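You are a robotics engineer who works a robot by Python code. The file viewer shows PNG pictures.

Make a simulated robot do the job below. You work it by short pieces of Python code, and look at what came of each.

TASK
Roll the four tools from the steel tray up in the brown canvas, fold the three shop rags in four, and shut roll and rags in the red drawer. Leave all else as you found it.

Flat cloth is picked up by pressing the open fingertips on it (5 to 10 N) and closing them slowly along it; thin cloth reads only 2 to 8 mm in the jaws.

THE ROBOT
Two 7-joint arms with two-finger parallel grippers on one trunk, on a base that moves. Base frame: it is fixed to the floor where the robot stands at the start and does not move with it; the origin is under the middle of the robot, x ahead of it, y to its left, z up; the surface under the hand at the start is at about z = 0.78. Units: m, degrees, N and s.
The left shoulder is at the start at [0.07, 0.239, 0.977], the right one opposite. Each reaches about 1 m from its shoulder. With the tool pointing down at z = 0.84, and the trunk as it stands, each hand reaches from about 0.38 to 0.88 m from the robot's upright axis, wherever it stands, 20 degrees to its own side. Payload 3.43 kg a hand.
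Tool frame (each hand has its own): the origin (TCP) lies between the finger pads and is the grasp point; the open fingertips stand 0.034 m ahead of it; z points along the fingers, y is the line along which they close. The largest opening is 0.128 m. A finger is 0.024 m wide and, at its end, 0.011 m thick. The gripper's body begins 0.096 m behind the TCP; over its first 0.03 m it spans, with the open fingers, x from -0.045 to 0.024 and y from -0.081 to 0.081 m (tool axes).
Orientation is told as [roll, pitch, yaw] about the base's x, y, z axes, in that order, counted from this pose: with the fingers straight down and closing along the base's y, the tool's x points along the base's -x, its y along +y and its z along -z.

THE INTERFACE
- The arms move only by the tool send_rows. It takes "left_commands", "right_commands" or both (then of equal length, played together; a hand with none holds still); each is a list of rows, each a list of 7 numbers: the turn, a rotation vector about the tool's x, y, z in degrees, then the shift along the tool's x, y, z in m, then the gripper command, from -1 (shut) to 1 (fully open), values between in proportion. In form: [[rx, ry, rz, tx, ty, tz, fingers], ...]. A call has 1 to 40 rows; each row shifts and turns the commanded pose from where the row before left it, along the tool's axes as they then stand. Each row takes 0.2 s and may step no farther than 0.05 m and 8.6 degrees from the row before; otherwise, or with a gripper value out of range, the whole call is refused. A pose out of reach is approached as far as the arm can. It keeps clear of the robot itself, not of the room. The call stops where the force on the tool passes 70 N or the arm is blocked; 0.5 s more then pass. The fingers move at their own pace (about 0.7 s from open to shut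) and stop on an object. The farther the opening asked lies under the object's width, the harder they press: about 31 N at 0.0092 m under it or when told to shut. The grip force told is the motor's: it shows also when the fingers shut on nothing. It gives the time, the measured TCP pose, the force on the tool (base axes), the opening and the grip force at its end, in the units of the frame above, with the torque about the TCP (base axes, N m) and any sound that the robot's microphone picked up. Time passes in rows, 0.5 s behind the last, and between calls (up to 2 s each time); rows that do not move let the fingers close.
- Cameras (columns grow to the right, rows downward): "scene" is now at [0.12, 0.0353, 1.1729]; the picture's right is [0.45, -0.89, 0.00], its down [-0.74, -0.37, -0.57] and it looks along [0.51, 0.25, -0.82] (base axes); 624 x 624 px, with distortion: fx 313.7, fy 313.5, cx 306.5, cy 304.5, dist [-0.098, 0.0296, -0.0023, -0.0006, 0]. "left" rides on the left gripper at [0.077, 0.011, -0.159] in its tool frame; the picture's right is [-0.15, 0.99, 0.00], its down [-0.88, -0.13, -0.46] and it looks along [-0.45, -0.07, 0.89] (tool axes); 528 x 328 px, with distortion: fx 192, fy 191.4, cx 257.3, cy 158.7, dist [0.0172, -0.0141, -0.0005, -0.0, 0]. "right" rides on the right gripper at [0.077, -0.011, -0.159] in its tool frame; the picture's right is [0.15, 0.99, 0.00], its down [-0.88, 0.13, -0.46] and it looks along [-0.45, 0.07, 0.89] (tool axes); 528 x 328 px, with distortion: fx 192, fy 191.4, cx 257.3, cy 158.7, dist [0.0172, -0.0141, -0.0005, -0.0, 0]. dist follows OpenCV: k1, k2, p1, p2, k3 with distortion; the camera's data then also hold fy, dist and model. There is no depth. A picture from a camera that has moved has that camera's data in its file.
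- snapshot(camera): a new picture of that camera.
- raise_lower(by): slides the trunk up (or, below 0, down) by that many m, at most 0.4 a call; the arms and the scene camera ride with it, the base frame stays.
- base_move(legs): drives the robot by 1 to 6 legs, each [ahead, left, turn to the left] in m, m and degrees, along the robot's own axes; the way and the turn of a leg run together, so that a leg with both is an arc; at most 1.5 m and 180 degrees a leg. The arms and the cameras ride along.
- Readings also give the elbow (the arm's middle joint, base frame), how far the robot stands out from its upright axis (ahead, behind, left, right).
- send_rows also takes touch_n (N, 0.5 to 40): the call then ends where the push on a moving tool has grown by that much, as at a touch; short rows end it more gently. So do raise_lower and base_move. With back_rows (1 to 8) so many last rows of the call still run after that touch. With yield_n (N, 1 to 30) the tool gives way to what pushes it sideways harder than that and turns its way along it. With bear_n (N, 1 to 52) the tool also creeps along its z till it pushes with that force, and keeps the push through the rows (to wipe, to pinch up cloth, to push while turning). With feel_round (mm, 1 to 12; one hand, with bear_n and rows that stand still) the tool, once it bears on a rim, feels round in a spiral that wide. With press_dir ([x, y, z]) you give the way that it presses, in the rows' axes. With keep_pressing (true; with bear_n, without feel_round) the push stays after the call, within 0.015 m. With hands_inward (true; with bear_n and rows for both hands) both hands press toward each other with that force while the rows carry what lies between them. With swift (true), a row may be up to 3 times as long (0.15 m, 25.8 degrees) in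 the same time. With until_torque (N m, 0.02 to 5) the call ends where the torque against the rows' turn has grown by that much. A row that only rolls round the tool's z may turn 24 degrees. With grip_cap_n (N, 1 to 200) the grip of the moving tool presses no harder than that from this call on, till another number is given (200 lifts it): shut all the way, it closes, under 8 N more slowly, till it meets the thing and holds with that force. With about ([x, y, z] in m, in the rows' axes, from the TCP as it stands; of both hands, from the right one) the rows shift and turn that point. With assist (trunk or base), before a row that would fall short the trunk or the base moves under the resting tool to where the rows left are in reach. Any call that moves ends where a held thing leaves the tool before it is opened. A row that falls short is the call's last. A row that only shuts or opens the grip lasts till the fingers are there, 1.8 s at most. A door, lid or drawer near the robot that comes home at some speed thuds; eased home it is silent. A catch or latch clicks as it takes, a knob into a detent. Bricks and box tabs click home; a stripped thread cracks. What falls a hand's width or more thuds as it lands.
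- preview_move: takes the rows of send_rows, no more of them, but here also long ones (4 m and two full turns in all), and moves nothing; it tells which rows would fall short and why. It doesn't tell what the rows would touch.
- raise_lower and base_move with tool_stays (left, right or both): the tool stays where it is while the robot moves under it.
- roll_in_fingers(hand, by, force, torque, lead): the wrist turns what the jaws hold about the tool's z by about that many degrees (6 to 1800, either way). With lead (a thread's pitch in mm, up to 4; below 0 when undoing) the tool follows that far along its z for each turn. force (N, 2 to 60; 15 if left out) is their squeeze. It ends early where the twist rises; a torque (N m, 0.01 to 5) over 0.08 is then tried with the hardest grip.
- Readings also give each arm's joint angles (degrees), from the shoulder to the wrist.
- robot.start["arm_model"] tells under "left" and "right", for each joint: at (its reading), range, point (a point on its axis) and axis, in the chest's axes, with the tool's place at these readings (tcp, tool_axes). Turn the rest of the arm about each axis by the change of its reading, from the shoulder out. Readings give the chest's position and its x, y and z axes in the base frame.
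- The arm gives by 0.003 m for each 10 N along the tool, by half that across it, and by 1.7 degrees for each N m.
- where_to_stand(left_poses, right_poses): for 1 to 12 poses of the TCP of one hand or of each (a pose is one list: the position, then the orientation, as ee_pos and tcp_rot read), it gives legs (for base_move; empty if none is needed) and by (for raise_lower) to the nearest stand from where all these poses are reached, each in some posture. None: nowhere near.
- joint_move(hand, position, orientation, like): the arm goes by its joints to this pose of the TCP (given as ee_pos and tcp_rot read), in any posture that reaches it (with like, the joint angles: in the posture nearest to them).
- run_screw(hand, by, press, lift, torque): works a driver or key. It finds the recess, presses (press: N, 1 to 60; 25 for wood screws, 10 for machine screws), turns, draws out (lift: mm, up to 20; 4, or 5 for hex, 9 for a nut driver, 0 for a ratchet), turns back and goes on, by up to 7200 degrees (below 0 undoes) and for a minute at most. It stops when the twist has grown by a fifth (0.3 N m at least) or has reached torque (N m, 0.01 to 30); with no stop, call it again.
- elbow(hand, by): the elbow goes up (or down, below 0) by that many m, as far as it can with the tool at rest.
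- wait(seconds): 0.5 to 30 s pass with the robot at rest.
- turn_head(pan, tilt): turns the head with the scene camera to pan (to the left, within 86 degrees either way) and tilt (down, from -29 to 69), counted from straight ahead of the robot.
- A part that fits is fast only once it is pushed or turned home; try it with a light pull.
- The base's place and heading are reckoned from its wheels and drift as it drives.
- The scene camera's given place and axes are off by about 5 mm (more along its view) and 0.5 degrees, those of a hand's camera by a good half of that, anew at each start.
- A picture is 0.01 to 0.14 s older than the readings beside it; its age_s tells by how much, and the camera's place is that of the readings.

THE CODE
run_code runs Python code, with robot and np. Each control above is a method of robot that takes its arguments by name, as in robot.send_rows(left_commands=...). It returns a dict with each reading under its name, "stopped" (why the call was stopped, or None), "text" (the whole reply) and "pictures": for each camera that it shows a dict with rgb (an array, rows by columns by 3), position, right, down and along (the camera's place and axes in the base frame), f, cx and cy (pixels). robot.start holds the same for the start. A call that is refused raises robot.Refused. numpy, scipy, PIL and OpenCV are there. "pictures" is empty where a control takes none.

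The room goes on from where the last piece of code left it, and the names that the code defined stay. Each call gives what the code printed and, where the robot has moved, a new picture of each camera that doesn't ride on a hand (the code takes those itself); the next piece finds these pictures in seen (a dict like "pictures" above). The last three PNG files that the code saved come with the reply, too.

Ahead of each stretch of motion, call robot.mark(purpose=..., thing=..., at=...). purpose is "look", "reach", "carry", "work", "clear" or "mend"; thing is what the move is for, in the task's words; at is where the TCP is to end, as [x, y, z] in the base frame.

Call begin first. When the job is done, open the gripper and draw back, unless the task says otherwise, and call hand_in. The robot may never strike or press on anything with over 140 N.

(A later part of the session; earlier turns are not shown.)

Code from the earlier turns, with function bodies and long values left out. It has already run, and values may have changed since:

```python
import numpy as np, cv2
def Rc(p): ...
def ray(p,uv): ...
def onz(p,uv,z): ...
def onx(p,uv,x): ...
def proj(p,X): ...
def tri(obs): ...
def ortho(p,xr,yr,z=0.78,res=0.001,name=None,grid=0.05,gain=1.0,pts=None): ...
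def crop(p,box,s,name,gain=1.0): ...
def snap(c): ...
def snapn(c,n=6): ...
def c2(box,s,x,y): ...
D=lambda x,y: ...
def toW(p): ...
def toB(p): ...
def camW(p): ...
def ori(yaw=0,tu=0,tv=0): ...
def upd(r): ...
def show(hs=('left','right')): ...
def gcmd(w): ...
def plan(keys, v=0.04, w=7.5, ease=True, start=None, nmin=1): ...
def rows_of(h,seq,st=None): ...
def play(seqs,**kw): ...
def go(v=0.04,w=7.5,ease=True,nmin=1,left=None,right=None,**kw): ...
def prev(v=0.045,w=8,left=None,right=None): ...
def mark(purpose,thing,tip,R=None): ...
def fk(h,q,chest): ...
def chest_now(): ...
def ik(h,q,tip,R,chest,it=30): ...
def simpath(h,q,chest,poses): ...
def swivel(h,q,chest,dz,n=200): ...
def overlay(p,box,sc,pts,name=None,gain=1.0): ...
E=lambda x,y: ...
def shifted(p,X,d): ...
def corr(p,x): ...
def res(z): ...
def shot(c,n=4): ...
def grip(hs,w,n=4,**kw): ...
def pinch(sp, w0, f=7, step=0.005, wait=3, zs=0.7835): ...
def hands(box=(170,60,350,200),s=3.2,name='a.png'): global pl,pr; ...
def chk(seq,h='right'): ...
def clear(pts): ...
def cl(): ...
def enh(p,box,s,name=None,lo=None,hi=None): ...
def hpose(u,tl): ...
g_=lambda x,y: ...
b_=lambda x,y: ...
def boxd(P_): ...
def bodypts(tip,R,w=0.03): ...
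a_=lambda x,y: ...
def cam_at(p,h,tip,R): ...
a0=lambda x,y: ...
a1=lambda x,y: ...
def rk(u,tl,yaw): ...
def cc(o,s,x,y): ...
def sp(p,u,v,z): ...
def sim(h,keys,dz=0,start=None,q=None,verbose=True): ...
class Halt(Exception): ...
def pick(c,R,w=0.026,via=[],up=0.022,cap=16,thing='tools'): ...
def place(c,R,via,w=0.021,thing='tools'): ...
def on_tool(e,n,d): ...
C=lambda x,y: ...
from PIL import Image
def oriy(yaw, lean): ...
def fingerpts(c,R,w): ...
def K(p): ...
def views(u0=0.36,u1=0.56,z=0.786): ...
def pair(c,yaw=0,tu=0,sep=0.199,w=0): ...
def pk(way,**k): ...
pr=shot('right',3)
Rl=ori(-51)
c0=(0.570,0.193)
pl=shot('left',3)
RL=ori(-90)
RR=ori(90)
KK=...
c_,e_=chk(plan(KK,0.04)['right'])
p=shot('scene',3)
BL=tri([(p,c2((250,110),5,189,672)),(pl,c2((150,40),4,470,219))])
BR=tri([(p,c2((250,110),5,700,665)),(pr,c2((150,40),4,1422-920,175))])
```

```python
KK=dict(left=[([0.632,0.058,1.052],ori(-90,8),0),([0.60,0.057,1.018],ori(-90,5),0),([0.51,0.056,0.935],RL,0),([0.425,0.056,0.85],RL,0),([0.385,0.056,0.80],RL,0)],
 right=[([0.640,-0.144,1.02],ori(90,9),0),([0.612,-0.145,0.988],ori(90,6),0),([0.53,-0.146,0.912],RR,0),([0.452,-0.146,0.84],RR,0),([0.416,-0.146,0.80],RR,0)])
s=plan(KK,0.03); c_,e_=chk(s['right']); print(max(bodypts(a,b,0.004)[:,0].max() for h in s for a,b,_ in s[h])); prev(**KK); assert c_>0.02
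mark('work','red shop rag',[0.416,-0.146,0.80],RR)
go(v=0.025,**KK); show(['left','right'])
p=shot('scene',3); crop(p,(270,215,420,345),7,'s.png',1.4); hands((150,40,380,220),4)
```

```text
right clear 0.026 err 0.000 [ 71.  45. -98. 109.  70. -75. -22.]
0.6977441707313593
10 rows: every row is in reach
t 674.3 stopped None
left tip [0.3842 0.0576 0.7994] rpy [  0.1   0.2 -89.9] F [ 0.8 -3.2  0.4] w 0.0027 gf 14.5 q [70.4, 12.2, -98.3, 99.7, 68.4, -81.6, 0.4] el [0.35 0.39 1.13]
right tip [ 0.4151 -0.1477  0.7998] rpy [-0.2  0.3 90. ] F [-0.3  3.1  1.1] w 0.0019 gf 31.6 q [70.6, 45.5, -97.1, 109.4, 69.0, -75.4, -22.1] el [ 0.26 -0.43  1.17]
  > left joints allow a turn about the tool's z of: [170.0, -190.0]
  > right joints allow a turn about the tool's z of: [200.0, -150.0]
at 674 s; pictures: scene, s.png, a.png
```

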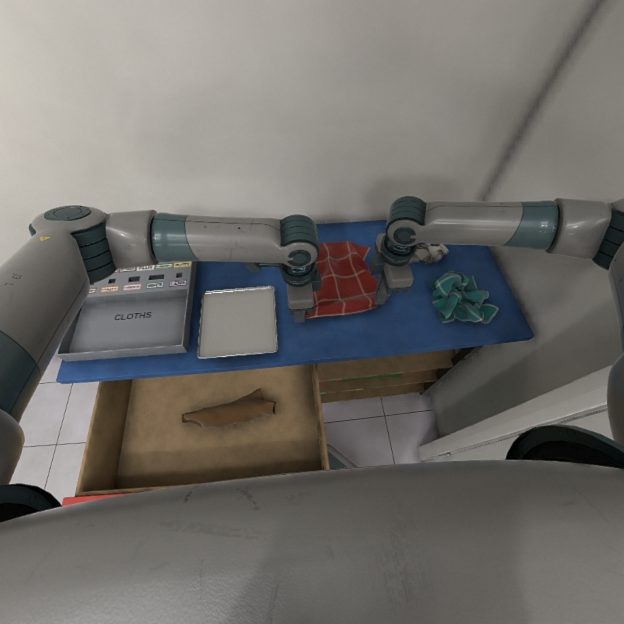

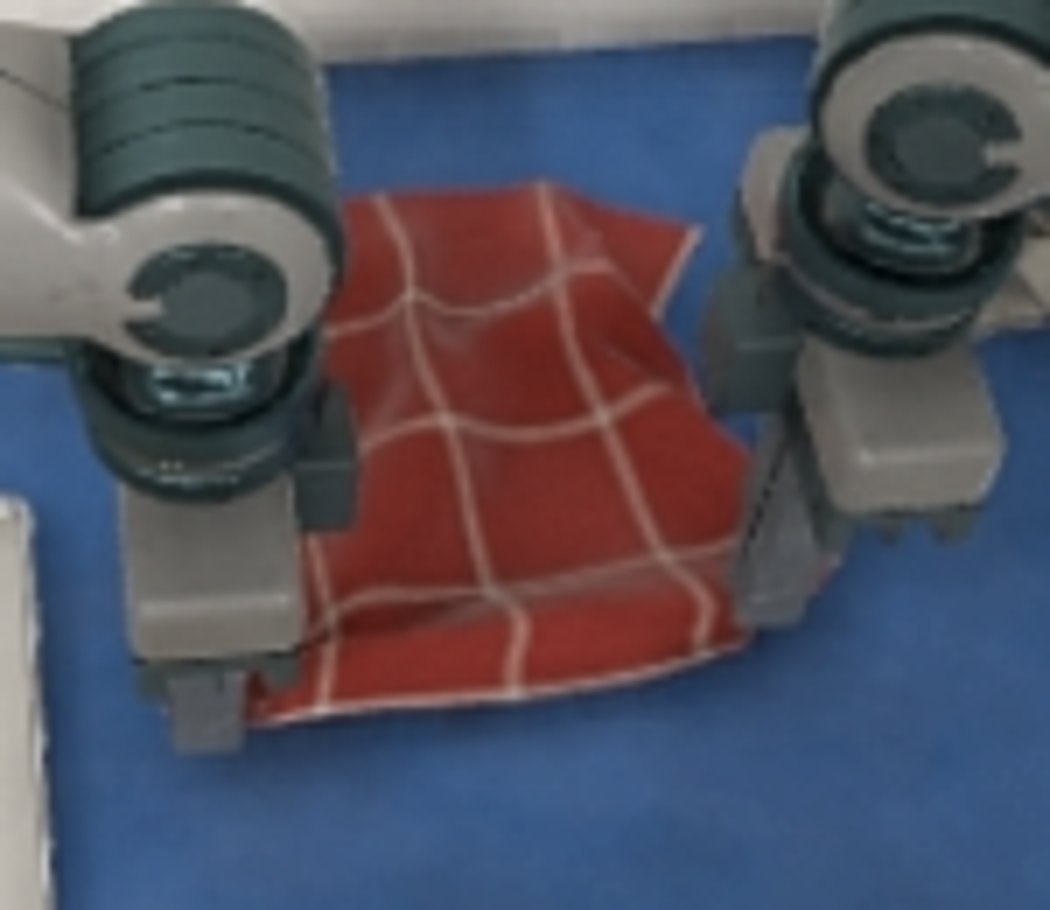

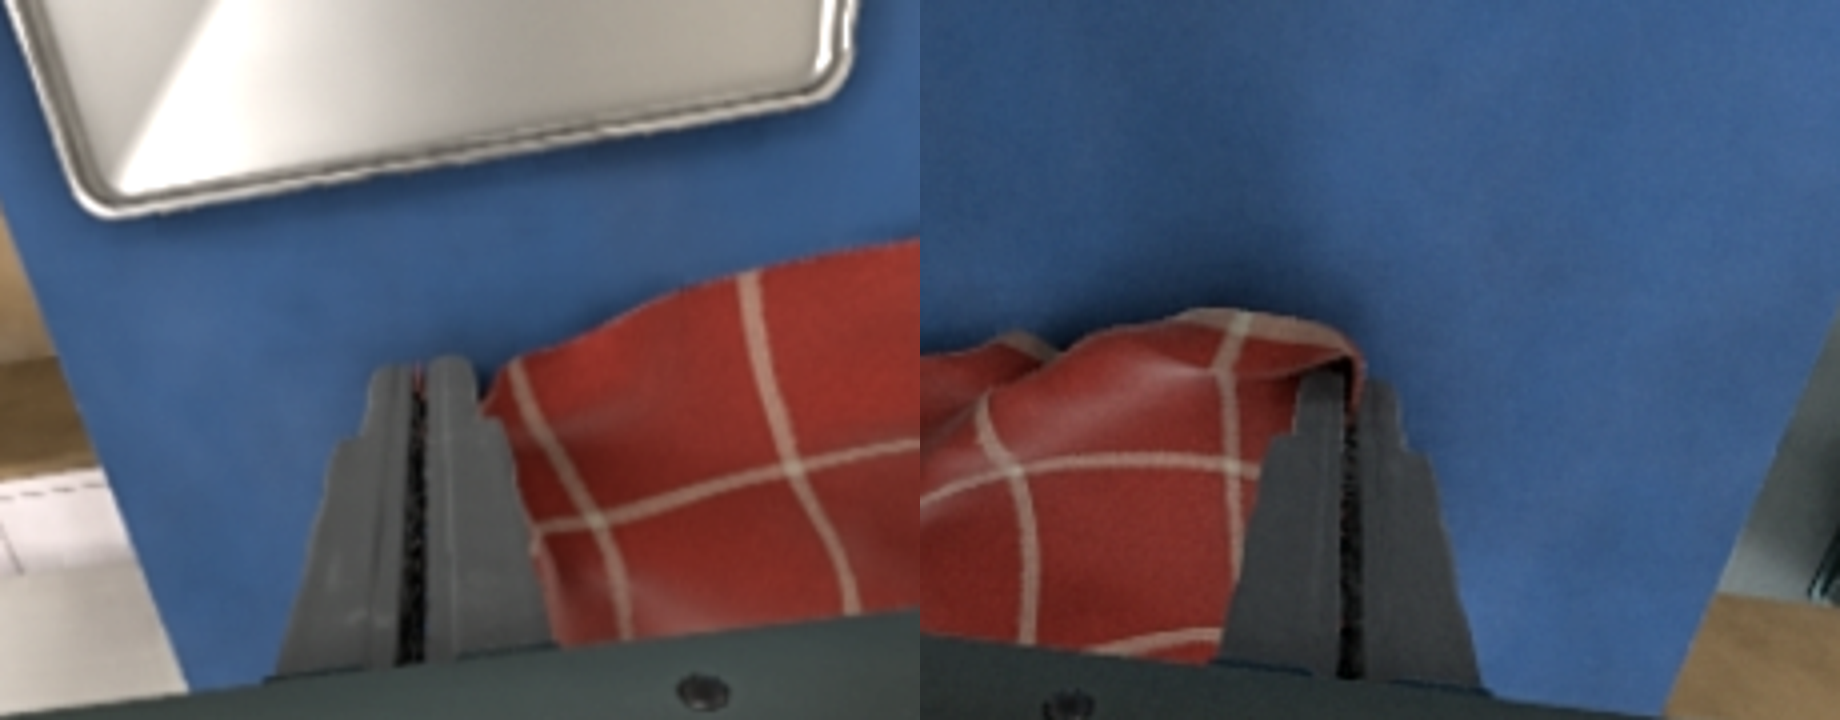

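```python
cl()
def views3(u0=0.32,u1=0.70,z=0.783,res=0.0005,v0=-0.26,v1=0.16):
    ortho(p,(u0,u1),(v0,v1),z=z,res=res,grid=0.02,gain=1.4,name='s.png')
    b=ortho(pl,(u0,u1),(v0+0.1,v1),z=z,res=res,grid=0.02,gain=1.5)
    c=ortho(pr,(u0,u1),(v0,v1-0.1),z=z,res=res,grid=0.02,gain=1.4)
    Image.fromarray(np.hstack([b,c])).save('a.png')
views3()
```

```text
clear now 0.022 stands out [0.6, 0.3, 0.36, 0.6] chest [-0.1121  0.0866  1.2803]
at 674 s; pictures: s.png, a.png
```

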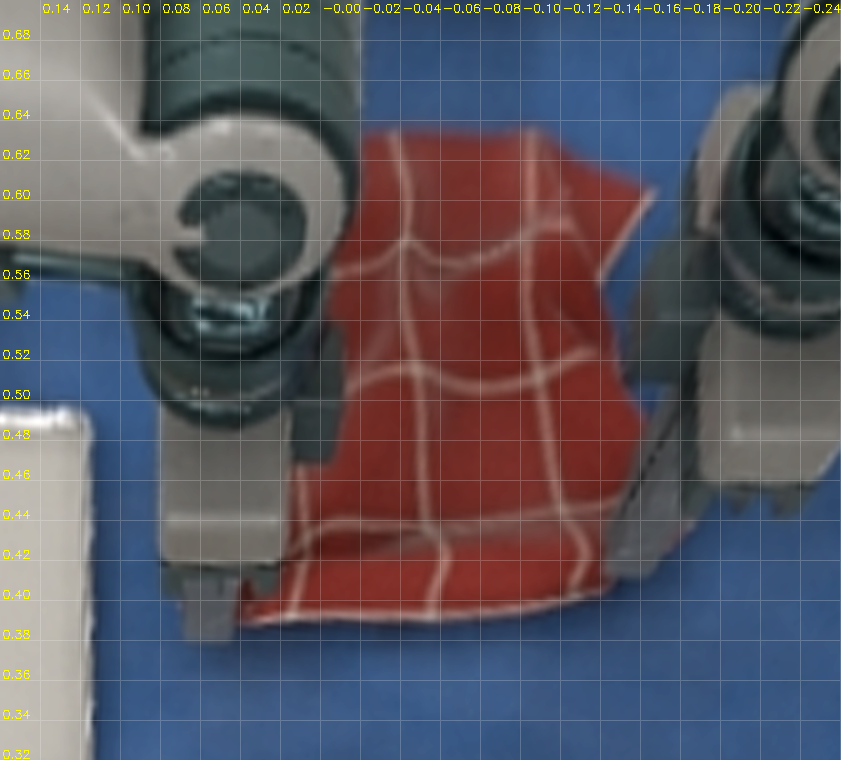

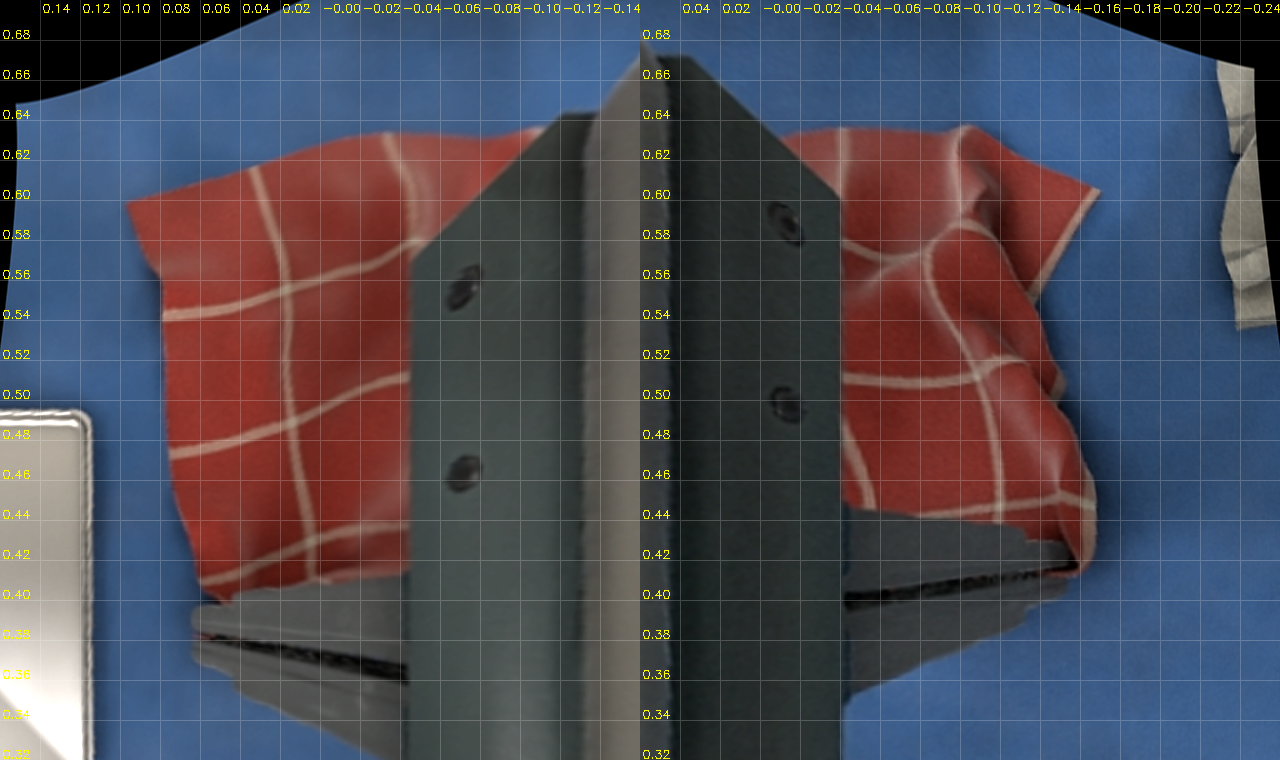

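```python
mark('clear','red shop rag',[0.40,-0.15,0.84],RR)
r=robot.elbow(hand='right',by=0.08); upd(r); cl()
go(v=0.012,left=[([0.376,0.058,0.792],RL,0)],right=[([0.400,-0.150,0.792],RR,0)])
go(v=0.012,nmin=2,left=[([0.370,0.060,0.792],RL,0.022)],right=[([0.392,-0.152,0.792],RR,0.022)])
KK=dict(left=[([0.362,0.066,0.81],RL,0.026),([0.385,0.072,0.85],ori(-92),0.04),([0.50,0.078,0.865],ori(-106),0.05),([0.59,0.08,0.83],ori(-116),0.05)],
 right=[([0.382,-0.158,0.81],RR,0.026),([0.40,-0.16,0.85],ori(91),0.04),([0.51,-0.156,0.865],ori(100),0.05),([0.60,-0.152,0.83],ori(107),0.05)])
c_,e_=chk(plan(KK,0.03)['right']); assert c_>0.02
mark('reach','red shop rag',[0.60,-0.152,0.83],ori(107))
go(v=0.035,**KK); show(['left','right']); cl()
p=shot('scene',3); pl=shot('left',2); pr=shot('right',2); views3()
```

```text
clear now 0.048 stands out [0.6, 0.3, 0.36, 0.58] chest [-0.1119  0.0869  1.2793]
right clear 0.026 err 0.000 [  87.   28. -115.   69.   97.  -64.  -66.]
t 681.2 stopped None
left tip [0.5906 0.0793 0.8294] rpy [  -0.2    0.2 -116.3] F [-0.2 -0.4  0.8] w 0.0505 gf 0.1 q [76.1, 4.0, -94.0, 57.3, 80.6, -78.5, -61.9] el [0.37 0.33 1.18]
right tip [ 0.6001 -0.1526  0.8303] rpy [ -0.2   0.  106.5] F [-0.4  0.5  1.2] w 0.0498 gf 0.1 q [87.7, 28.5, -116.3, 70.9, 97.1, -63.2, -65.0] el [ 0.34 -0.33  1.25]
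  > left joints allow a turn about the tool's z of: [110.0, -240.0]
  > right joints allow a turn about the tool's z of: [240.0, -100.0]
clear now 0.064 stands out [0.78, 0.3, 0.31, 0.51] chest [-0.1108  0.0868  1.2807]
at 681 s; pictures: scene, s.png, a.png
```

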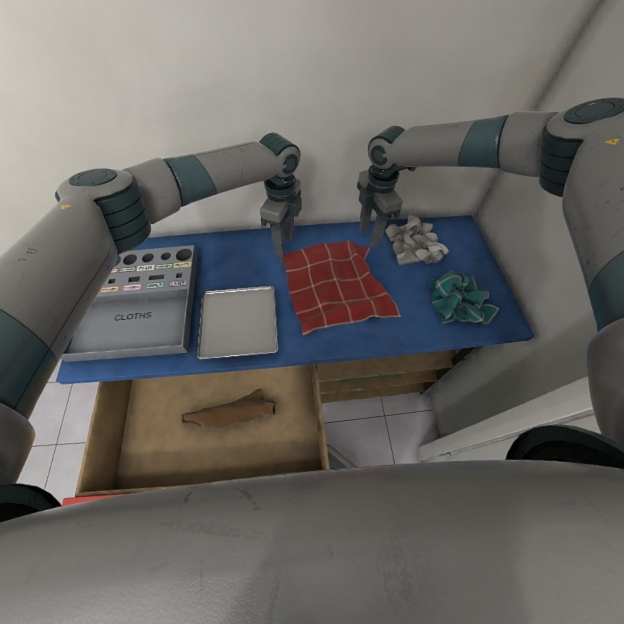

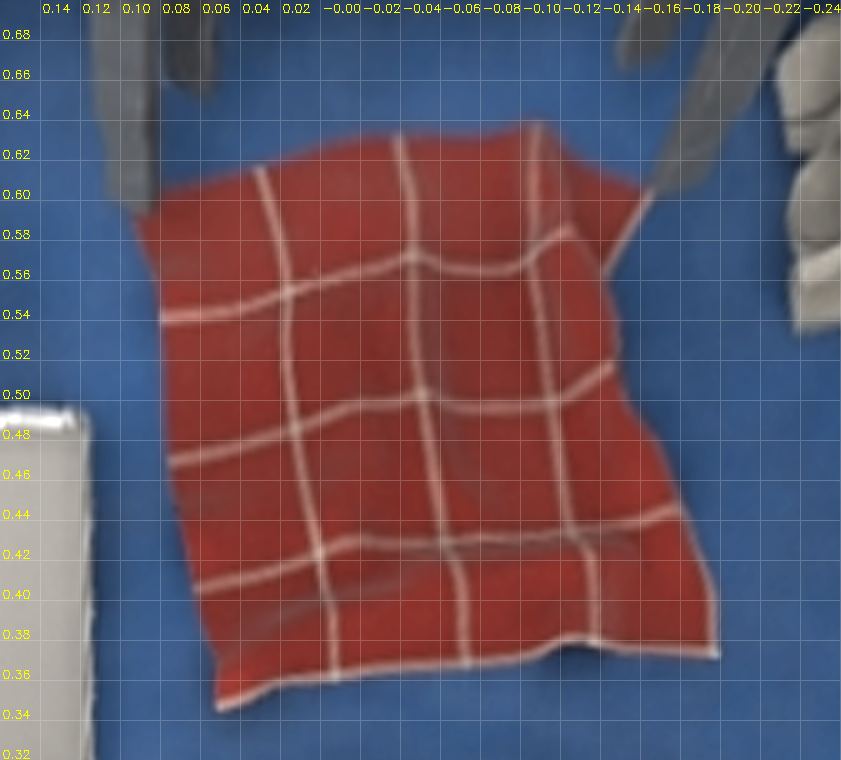

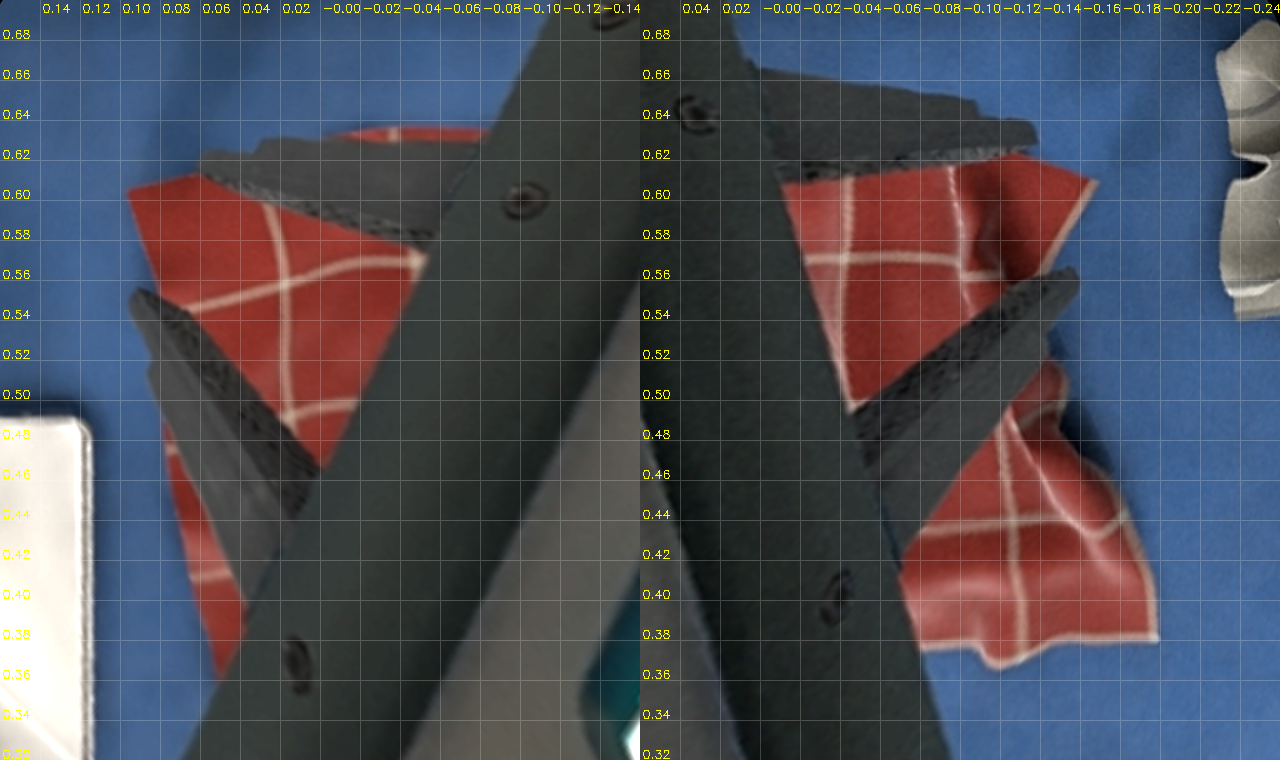

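```python
Rl=ori(-118); Rr=ori(105); cL=(0.595,0.081); cR=(0.604,-0.1515)
mark('reach','red shop rag',[*cR,0.783],Rr)
pinch({'left':(cL,Rl,0),'right':(cR,Rr,0)},0.048,f=7,step=0.006,wait=3)
p=shot('scene',3); crop(p,(270,215,420,345),7,'s.png',1.4); hands((150,40,380,220),4)
```

```text
t 687.5 stopped None
left tip [0.595  0.0798 0.7813] rpy [   0.2   -0.3 -117.8] F [ 1.1 -1.3  7. ] w 0.0027 gf 31.2 q [72.0, 1.7, -93.8, 50.1, 78.6, -74.8, -67.7] el [0.36 0.31 1.15]
right tip [ 0.603  -0.1514  0.7814] rpy [  0.   -0.3 105.1] F [-2.8  0.8  7.3] w 0.0019 gf 30.4 q [82.1, 26.2, -114.9, 64.3, 96.2, -61.2, -66.6] el [ 0.35 -0.31  1.21]
  > left joints allow a turn about the tool's z of: [100.0, -240.0]
  > right joints allow a turn about the tool's z of: [240.0, -100.0]
at 688 s; pictures: scene, s.png, a.png
```

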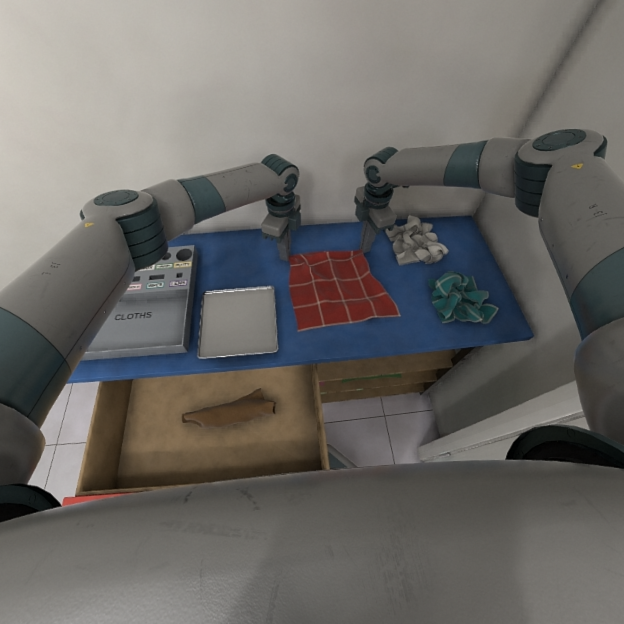

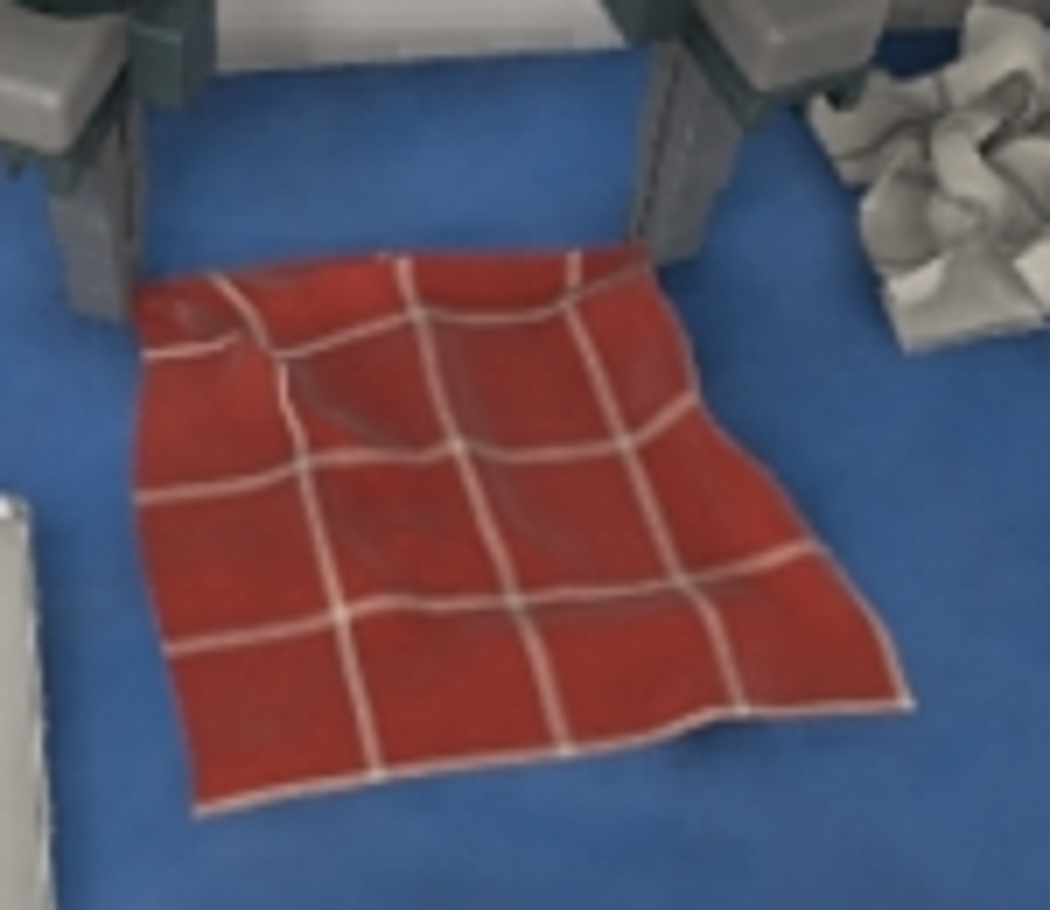

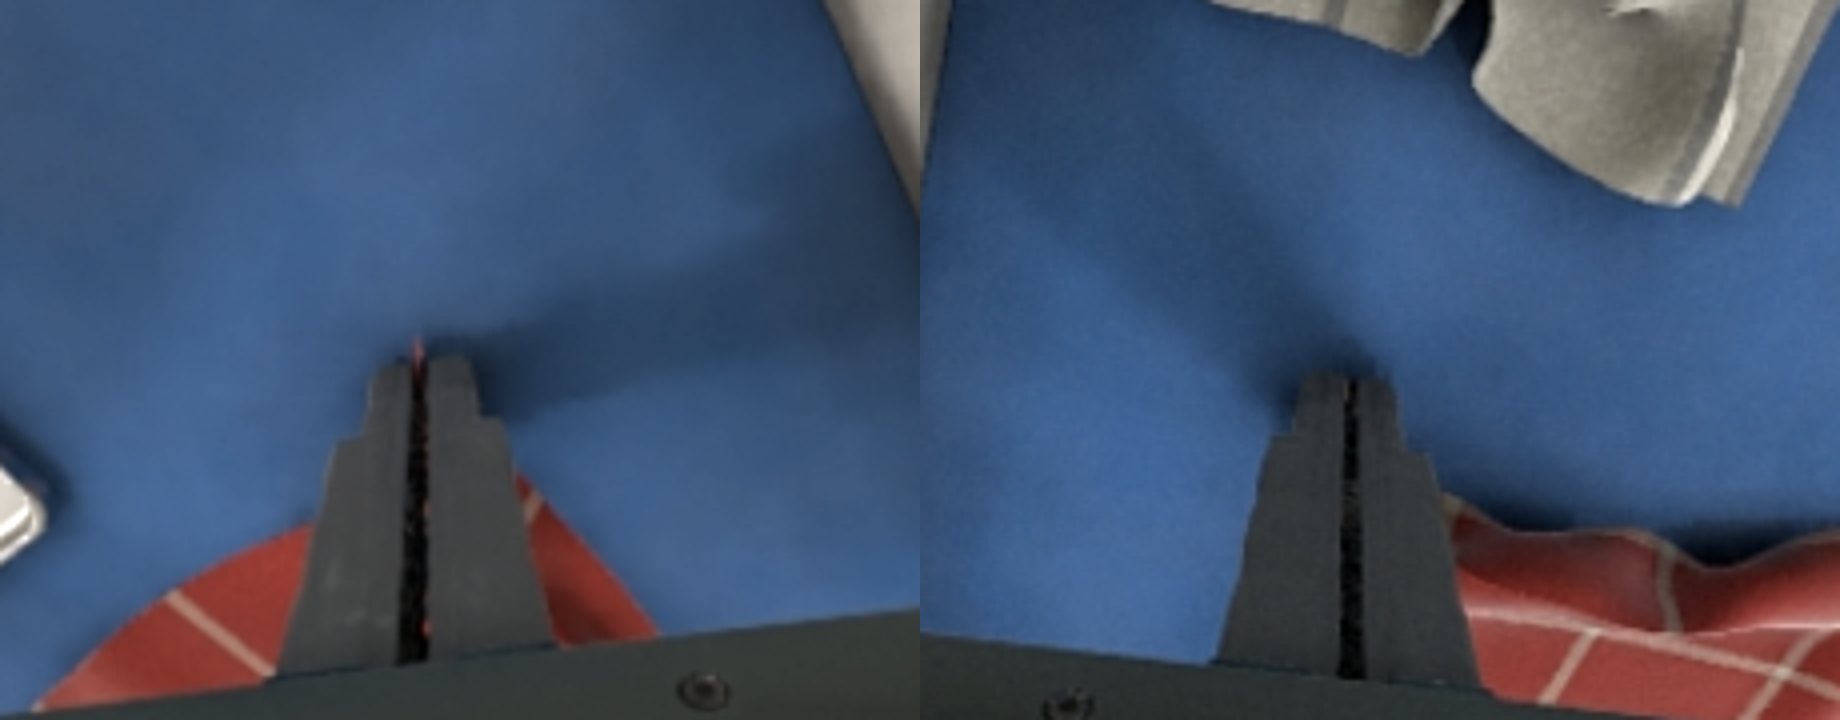

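```python
mark('work','red shop rag',[0.635,-0.158,0.81],ori(95,9))
KK=dict(left=[([0.600,0.078,0.793],ori(-110,1),0),([0.618,0.071,0.815],ori(-88,7),0)],right=[([0.611,-0.152,0.793],ori(103,2),0),([0.638,-0.158,0.815],ori(95,9),0)])
s=plan(KK,0.03); print(max(bodypts(a,b,0.004)[:,0].max() for h in s for a,b,_ in s[h]))
go(v=0.012,**KK); show(['left','right'])
p=shot('scene',3); pl=shot('left',2); pr=shot('right',2); views3()
```

```text
0.6994278255567372
t 689.3 stopped None
left tip [0.618  0.0712 0.8116] rpy [  6.8   0.3 -88.4] F [-0.3 -0.5 -0.2] w 0.0027 gf 30.9 q [73.6, 2.7, -92.3, 55.8, 71.7, -74.6, -32.7] el [0.36 0.32 1.16]
right tip [ 0.6386 -0.1584  0.8116] rpy [-9.3  1.1 94.9] F [-0.1  0.6  0.6] w 0.0019 gf 29.3 q [85.3, 28.8, -115.6, 70.1, 87.9, -55.6, -49.7] el [ 0.34 -0.33  1.24]
  > left joints allow a turn about the tool's z of: [140.0, -210.0]
  > right joints allow a turn about the tool's z of: [220.0, -120.0]
at 689 s; pictures: scene, s.png, a.png
```

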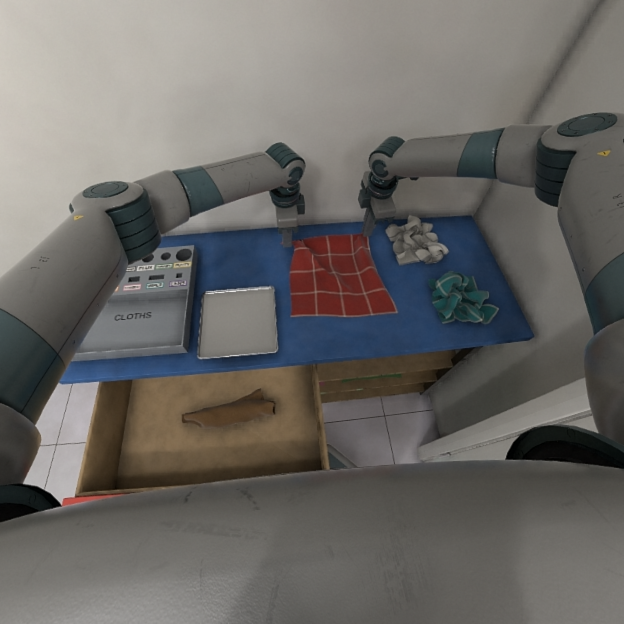

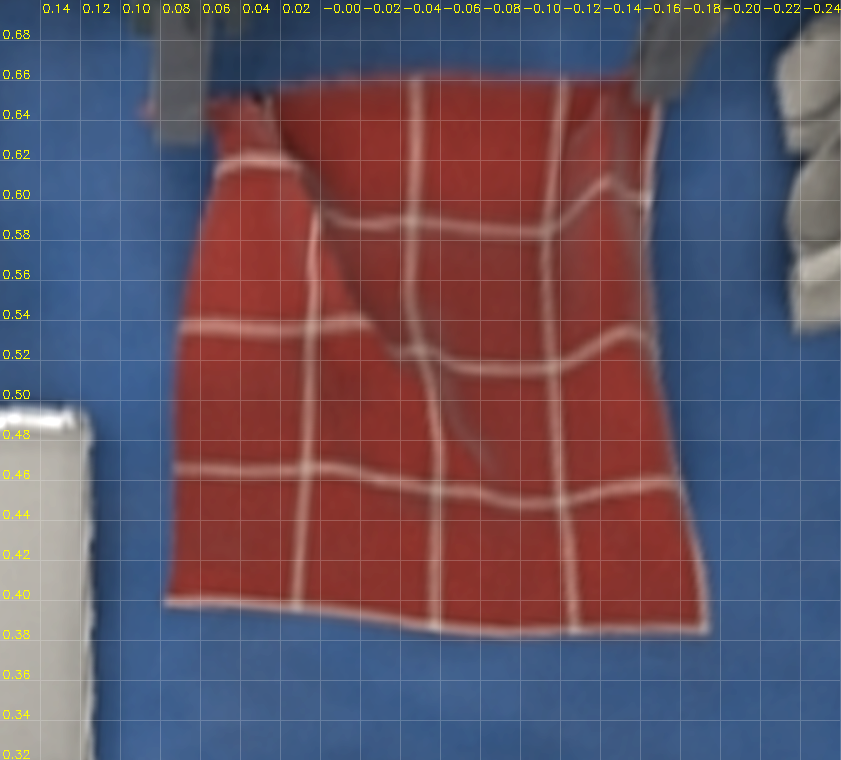

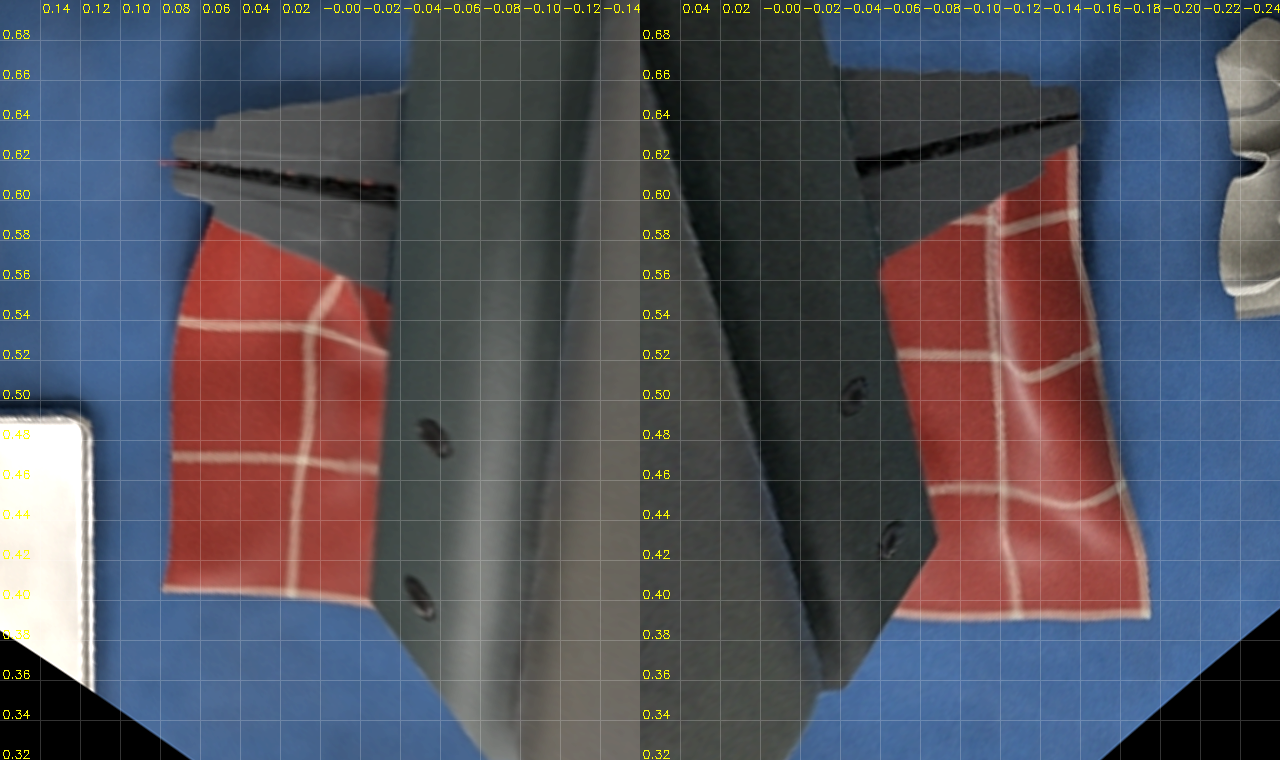

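```python
RL=ori(-93); RR=ori(87)
KK=dict(left=[([0.60,0.068,0.855],ori(-91,4),0),([0.54,0.065,0.888],RL,0),([0.475,0.063,0.868],RL,0),([0.440,0.062,0.828],RL,0)],
 right=[([0.61,-0.168,0.86],ori(91,5),0),([0.535,-0.174,0.895],RR,0),([0.462,-0.176,0.872],RR,0),([0.424,-0.177,0.828],RR,0)])
c_,e_=chk(plan(KK,0.03)['right'])
if c_>0.02:
    mark('work','red shop rag',[0.424,-0.177,0.828],RR)
    go(v=0.025,**KK); show(['left','right']); cl()
    p=shot('scene',3); pl=shot('left',2); pr=shot('right',2); views3(0.34,0.62)
```

```text
right clear 0.026 err 0.000 [  91.   45. -122.  109.   79.  -61.  -19.]
t 692.3 stopped None
left tip [0.4393 0.0611 0.8287] rpy [  0.3  -0.3 -93. ] F [-0.  -3.1  0.3] w 0.0027 gf 31.2 q [73.0, 12.2, -94.8, 93.0, 72.4, -82.3, -10.8] el [0.36 0.39 1.15]
right tip [ 0.4235 -0.1756  0.83  ] rpy [ 0.1 -0.2 87. ] F [0.7 3.6 0.7] w 0.0019 gf 29.7 q [91.8, 44.9, -122.1, 109.9, 79.7, -60.5, -19.2] el [ 0.28 -0.43  1.27]
  > left joints allow a turn about the tool's z of: [160.0, -200.0]
  > right joints allow a turn about the tool's z of: [190.0, -150.0]
clear now 0.025 stands out [0.62, 0.3, 0.36, 0.61] chest [-0.1119  0.0864  1.2801]
at 692 s; pictures: scene, s.png, a.png
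```

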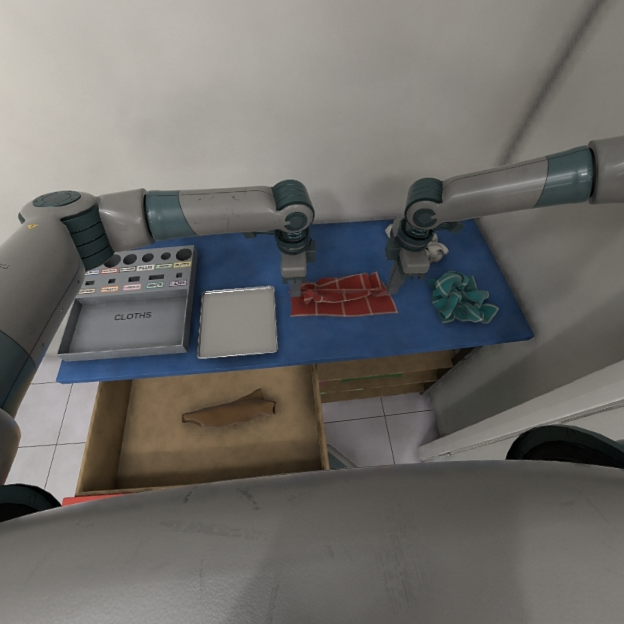

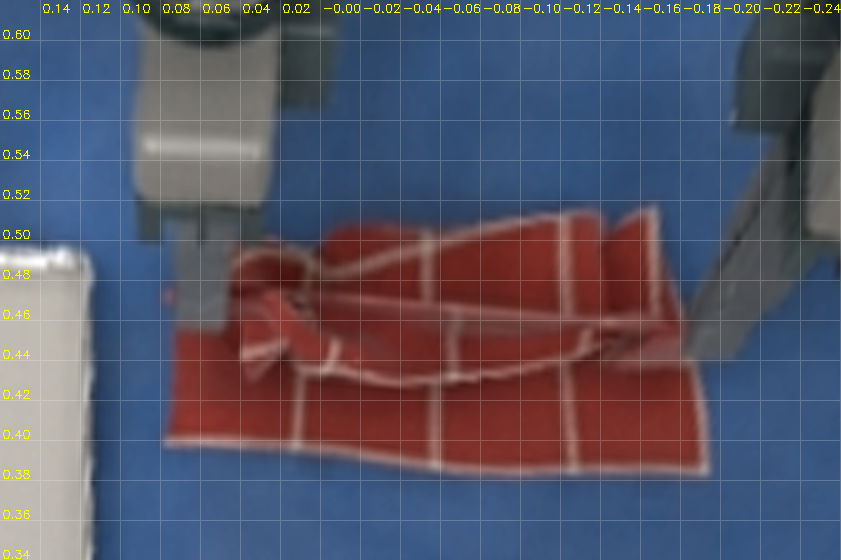

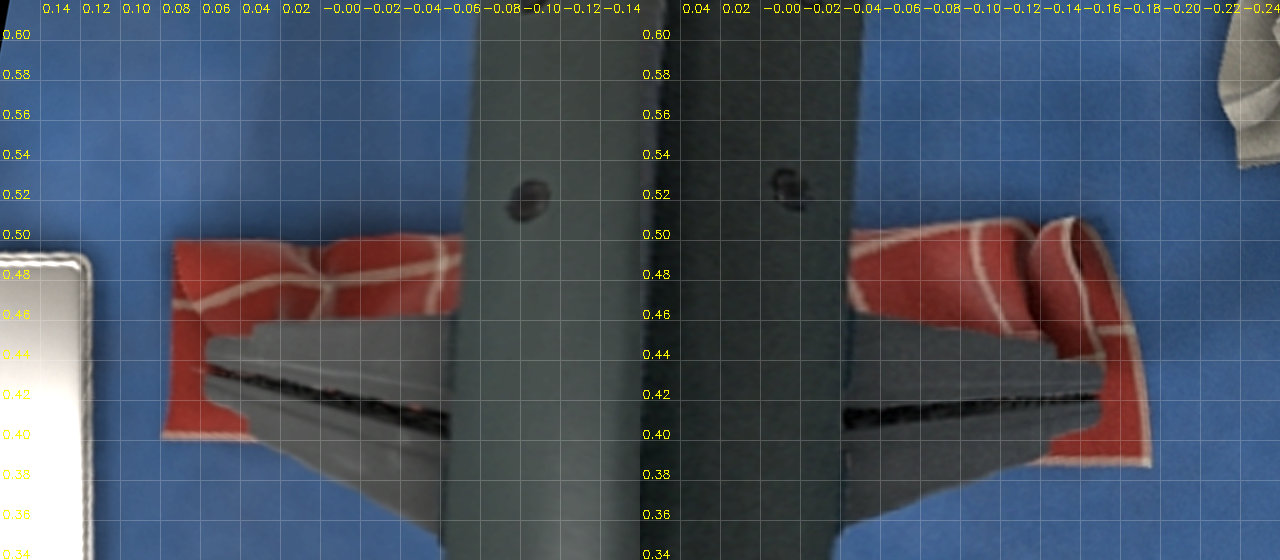

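```python
p=shot('scene',6); crop(p,(280,255,410,330),11,'s.png',1.5); hands((170,60,360,200),5)
```

```text
at 692 s; pictures: s.png, a.png
```

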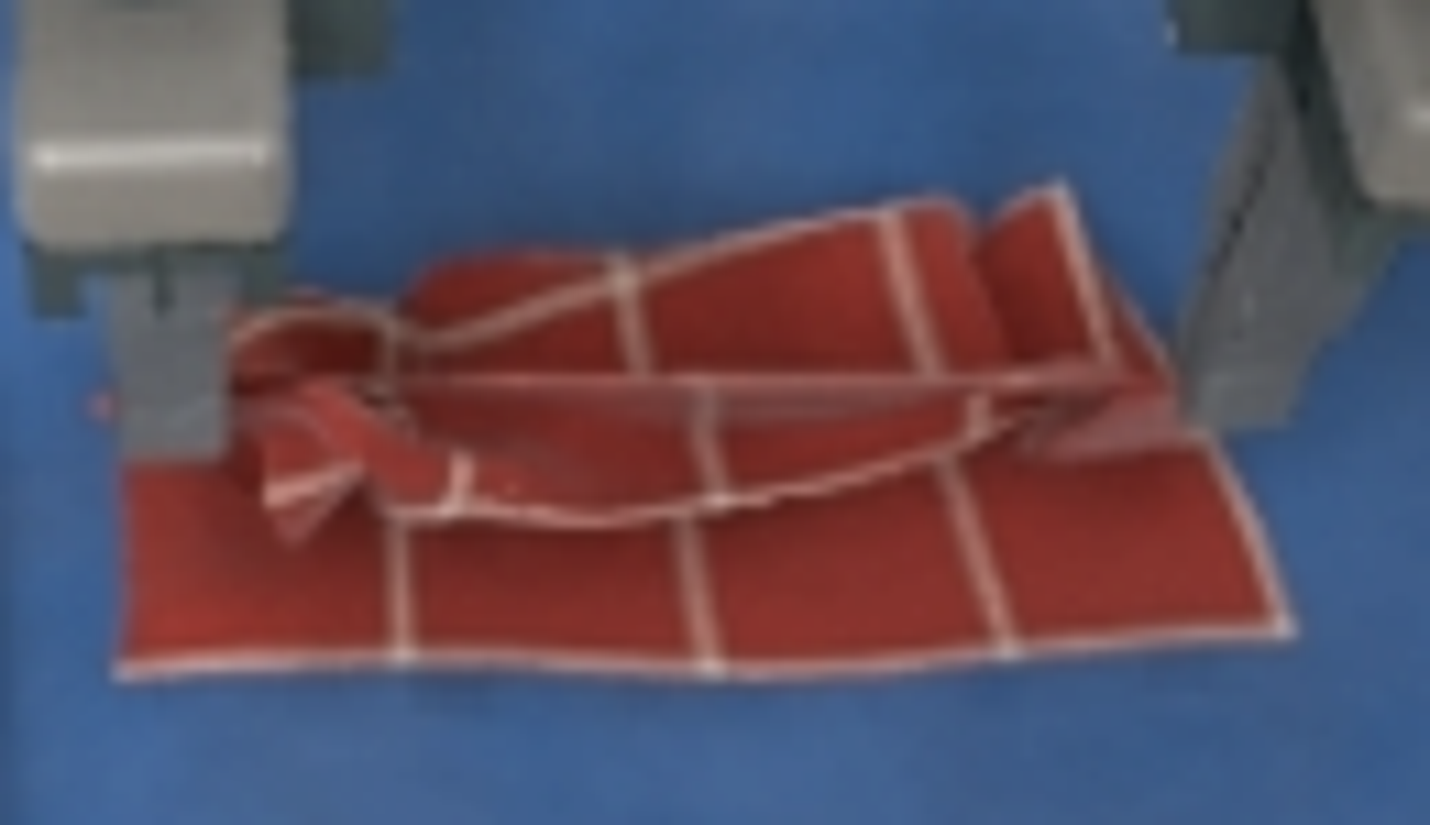

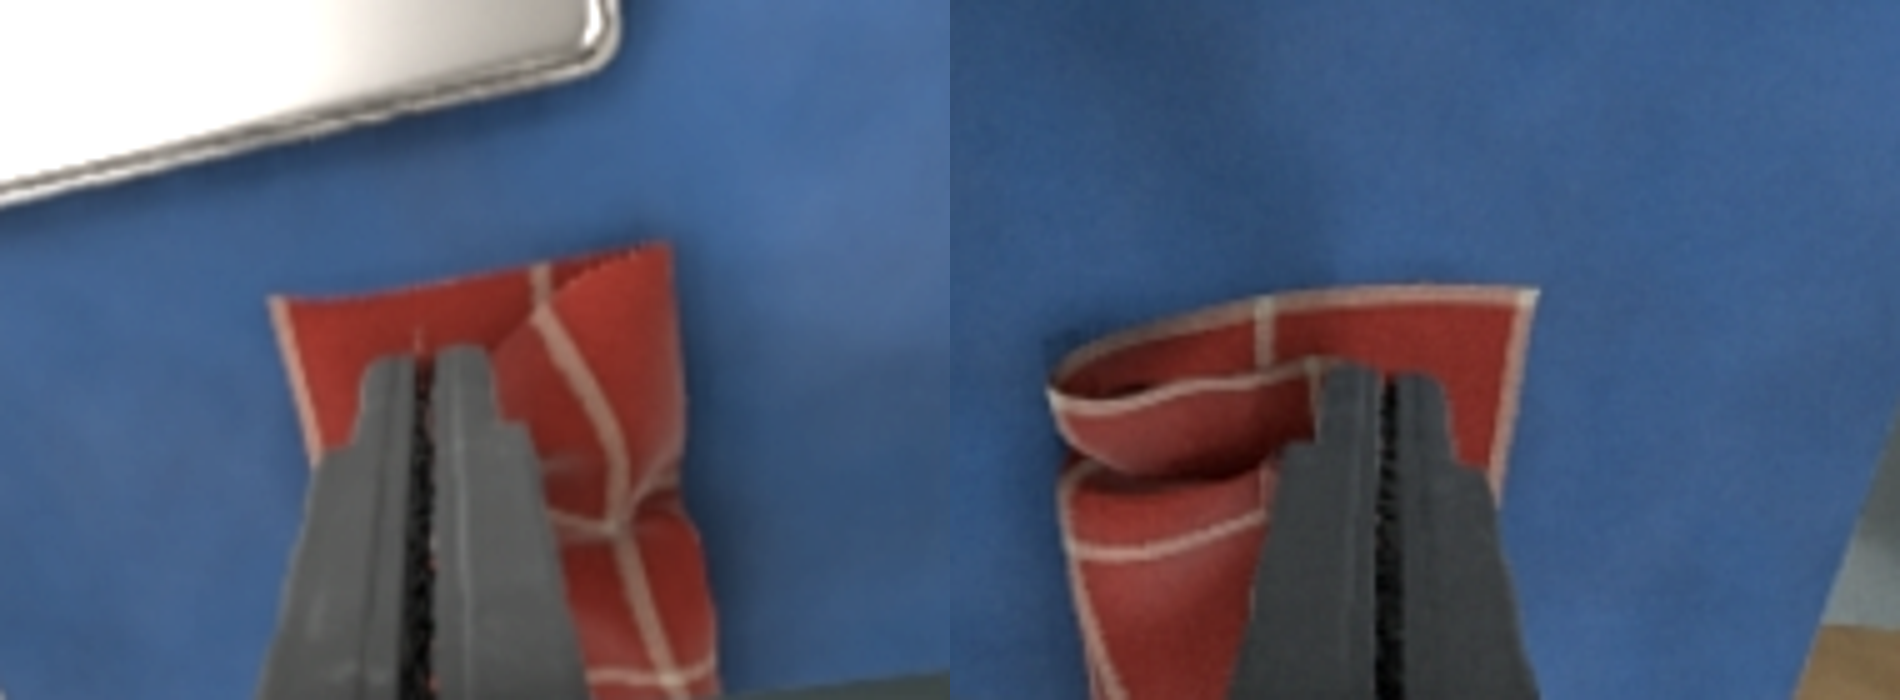

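```python
KK=dict(left=[([0.48,0.062,0.88],RL,0),([0.55,0.064,0.895],ori(-98,2),0),([0.61,0.066,0.845],ori(-108,6),0),([0.628,0.067,0.795],ori(-112,9),0)],
 right=[([0.47,-0.173,0.885],RR,0),([0.55,-0.171,0.90],ori(95,2),0),([0.615,-0.169,0.848],ori(104,7),0),([0.636,-0.169,0.795],ori(108,10),0)])
s=plan(KK,0.03); chk(s['right']); print(max(bodypts(a,b,0.03)[:,0].max() for h in s for a,b,_ in s[h]))
mark('mend','red shop rag',[0.636,-0.169,0.795],ori(108,10))
go(v=0.028,**KK); show(['left','right'])
go(v=0.012,nmin=2,left=[([0.631,0.071,0.794],None,0.024)],right=[([0.639,-0.173,0.794],None,0.024)])
KK=dict(left=[([0.637,0.082,0.812],ori(-110,11),0.028),([0.61,0.08,0.855],ori(-104,7),0.035),([0.50,0.07,0.87],ori(-96,2),0.04),([0.425,0.062,0.835],ori(-93),0.04)],
 right=[([0.644,-0.183,0.812],ori(106,12),0.028),([0.615,-0.18,0.855],ori(100,7),0.035),([0.50,-0.172,0.87],ori(93,2),0.04),([0.42,-0.168,0.835],ori(88,0,-2),0.04)])
s=plan(KK,0.03); c_,e_=chk(s['right']); print(max(bodypts(a,b,0.03)[:,0].max() for h in s for a,b,_ in s[h])); assert c_>0.02
mark('reach','red shop rag',[0.42,-0.168,0.835],ori(88))
go(v=0.035,**KK); show(['left','right']); cl()
p=shot('scene',3); pl=shot('left',2); pr=shot('right',2); views3()
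```

```text
right clear 0.028 err 0.000 [  84.   29. -117.   69.   88.  -53.  -64.]
0.6965947071630707
t 695.2 stopped None
left tip [0.6289 0.0679 0.7937] rpy [   7.9    3.2 -111.3] F [-0.1 -2.3  0.6] w 0.0027 gf 30.9 q [72.9, 1.4, -94.1, 52.4, 71.5, -70.9, -56.7] el [0.36 0.31 1.15]
right tip [ 0.6364 -0.1702  0.7933] rpy [ -9.3   2.9 107.7] F [0.2 1.6 0.9] w 0.0019 gf 30.3 q [84.0, 29.6, -116.3, 69.6, 87.5, -53.3, -63.4] el [ 0.34 -0.33  1.23]
  > left joints allow a turn about the tool's z of: [110.0, -240.0]
  > right joints allow a turn about the tool's z of: [230.0, -100.0]
right clear 0.037 err 0.000 [  92.   43. -122.  111.   79.  -63.  -17.]
0.6998604239430266
t 698.6 stopped None
left tip [0.4246 0.0617 0.835 ] rpy [  0.1   0.2 -93. ] F [0.1 0.  0.5] w 0.0395 gf 0.0 q [73.1, 12.4, -94.9, 95.6, 72.3, -83.5, -8.4] el [0.36 0.39 1.16]
right tip [ 0.4189 -0.1679  0.8343] rpy [-0.1  1.7 88. ] F [0.  0.  0.4] w 0.0388 gf 0.0 q [91.7, 43.4, -121.8, 111.1, 78.3, -62.6, -17.0] el [ 0.29 -0.42  1.27]
  > left joints allow a turn about the tool's z of: [160.0, -200.0]
  > right joints allow a turn about the tool's z of: [190.0, -150.0]
clear now 0.034 stands out [0.61, 0.3, 0.36, 0.6] chest [-0.1119  0.0866  1.2821]
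at 699 s; pictures: scene, s.png, a.png
```

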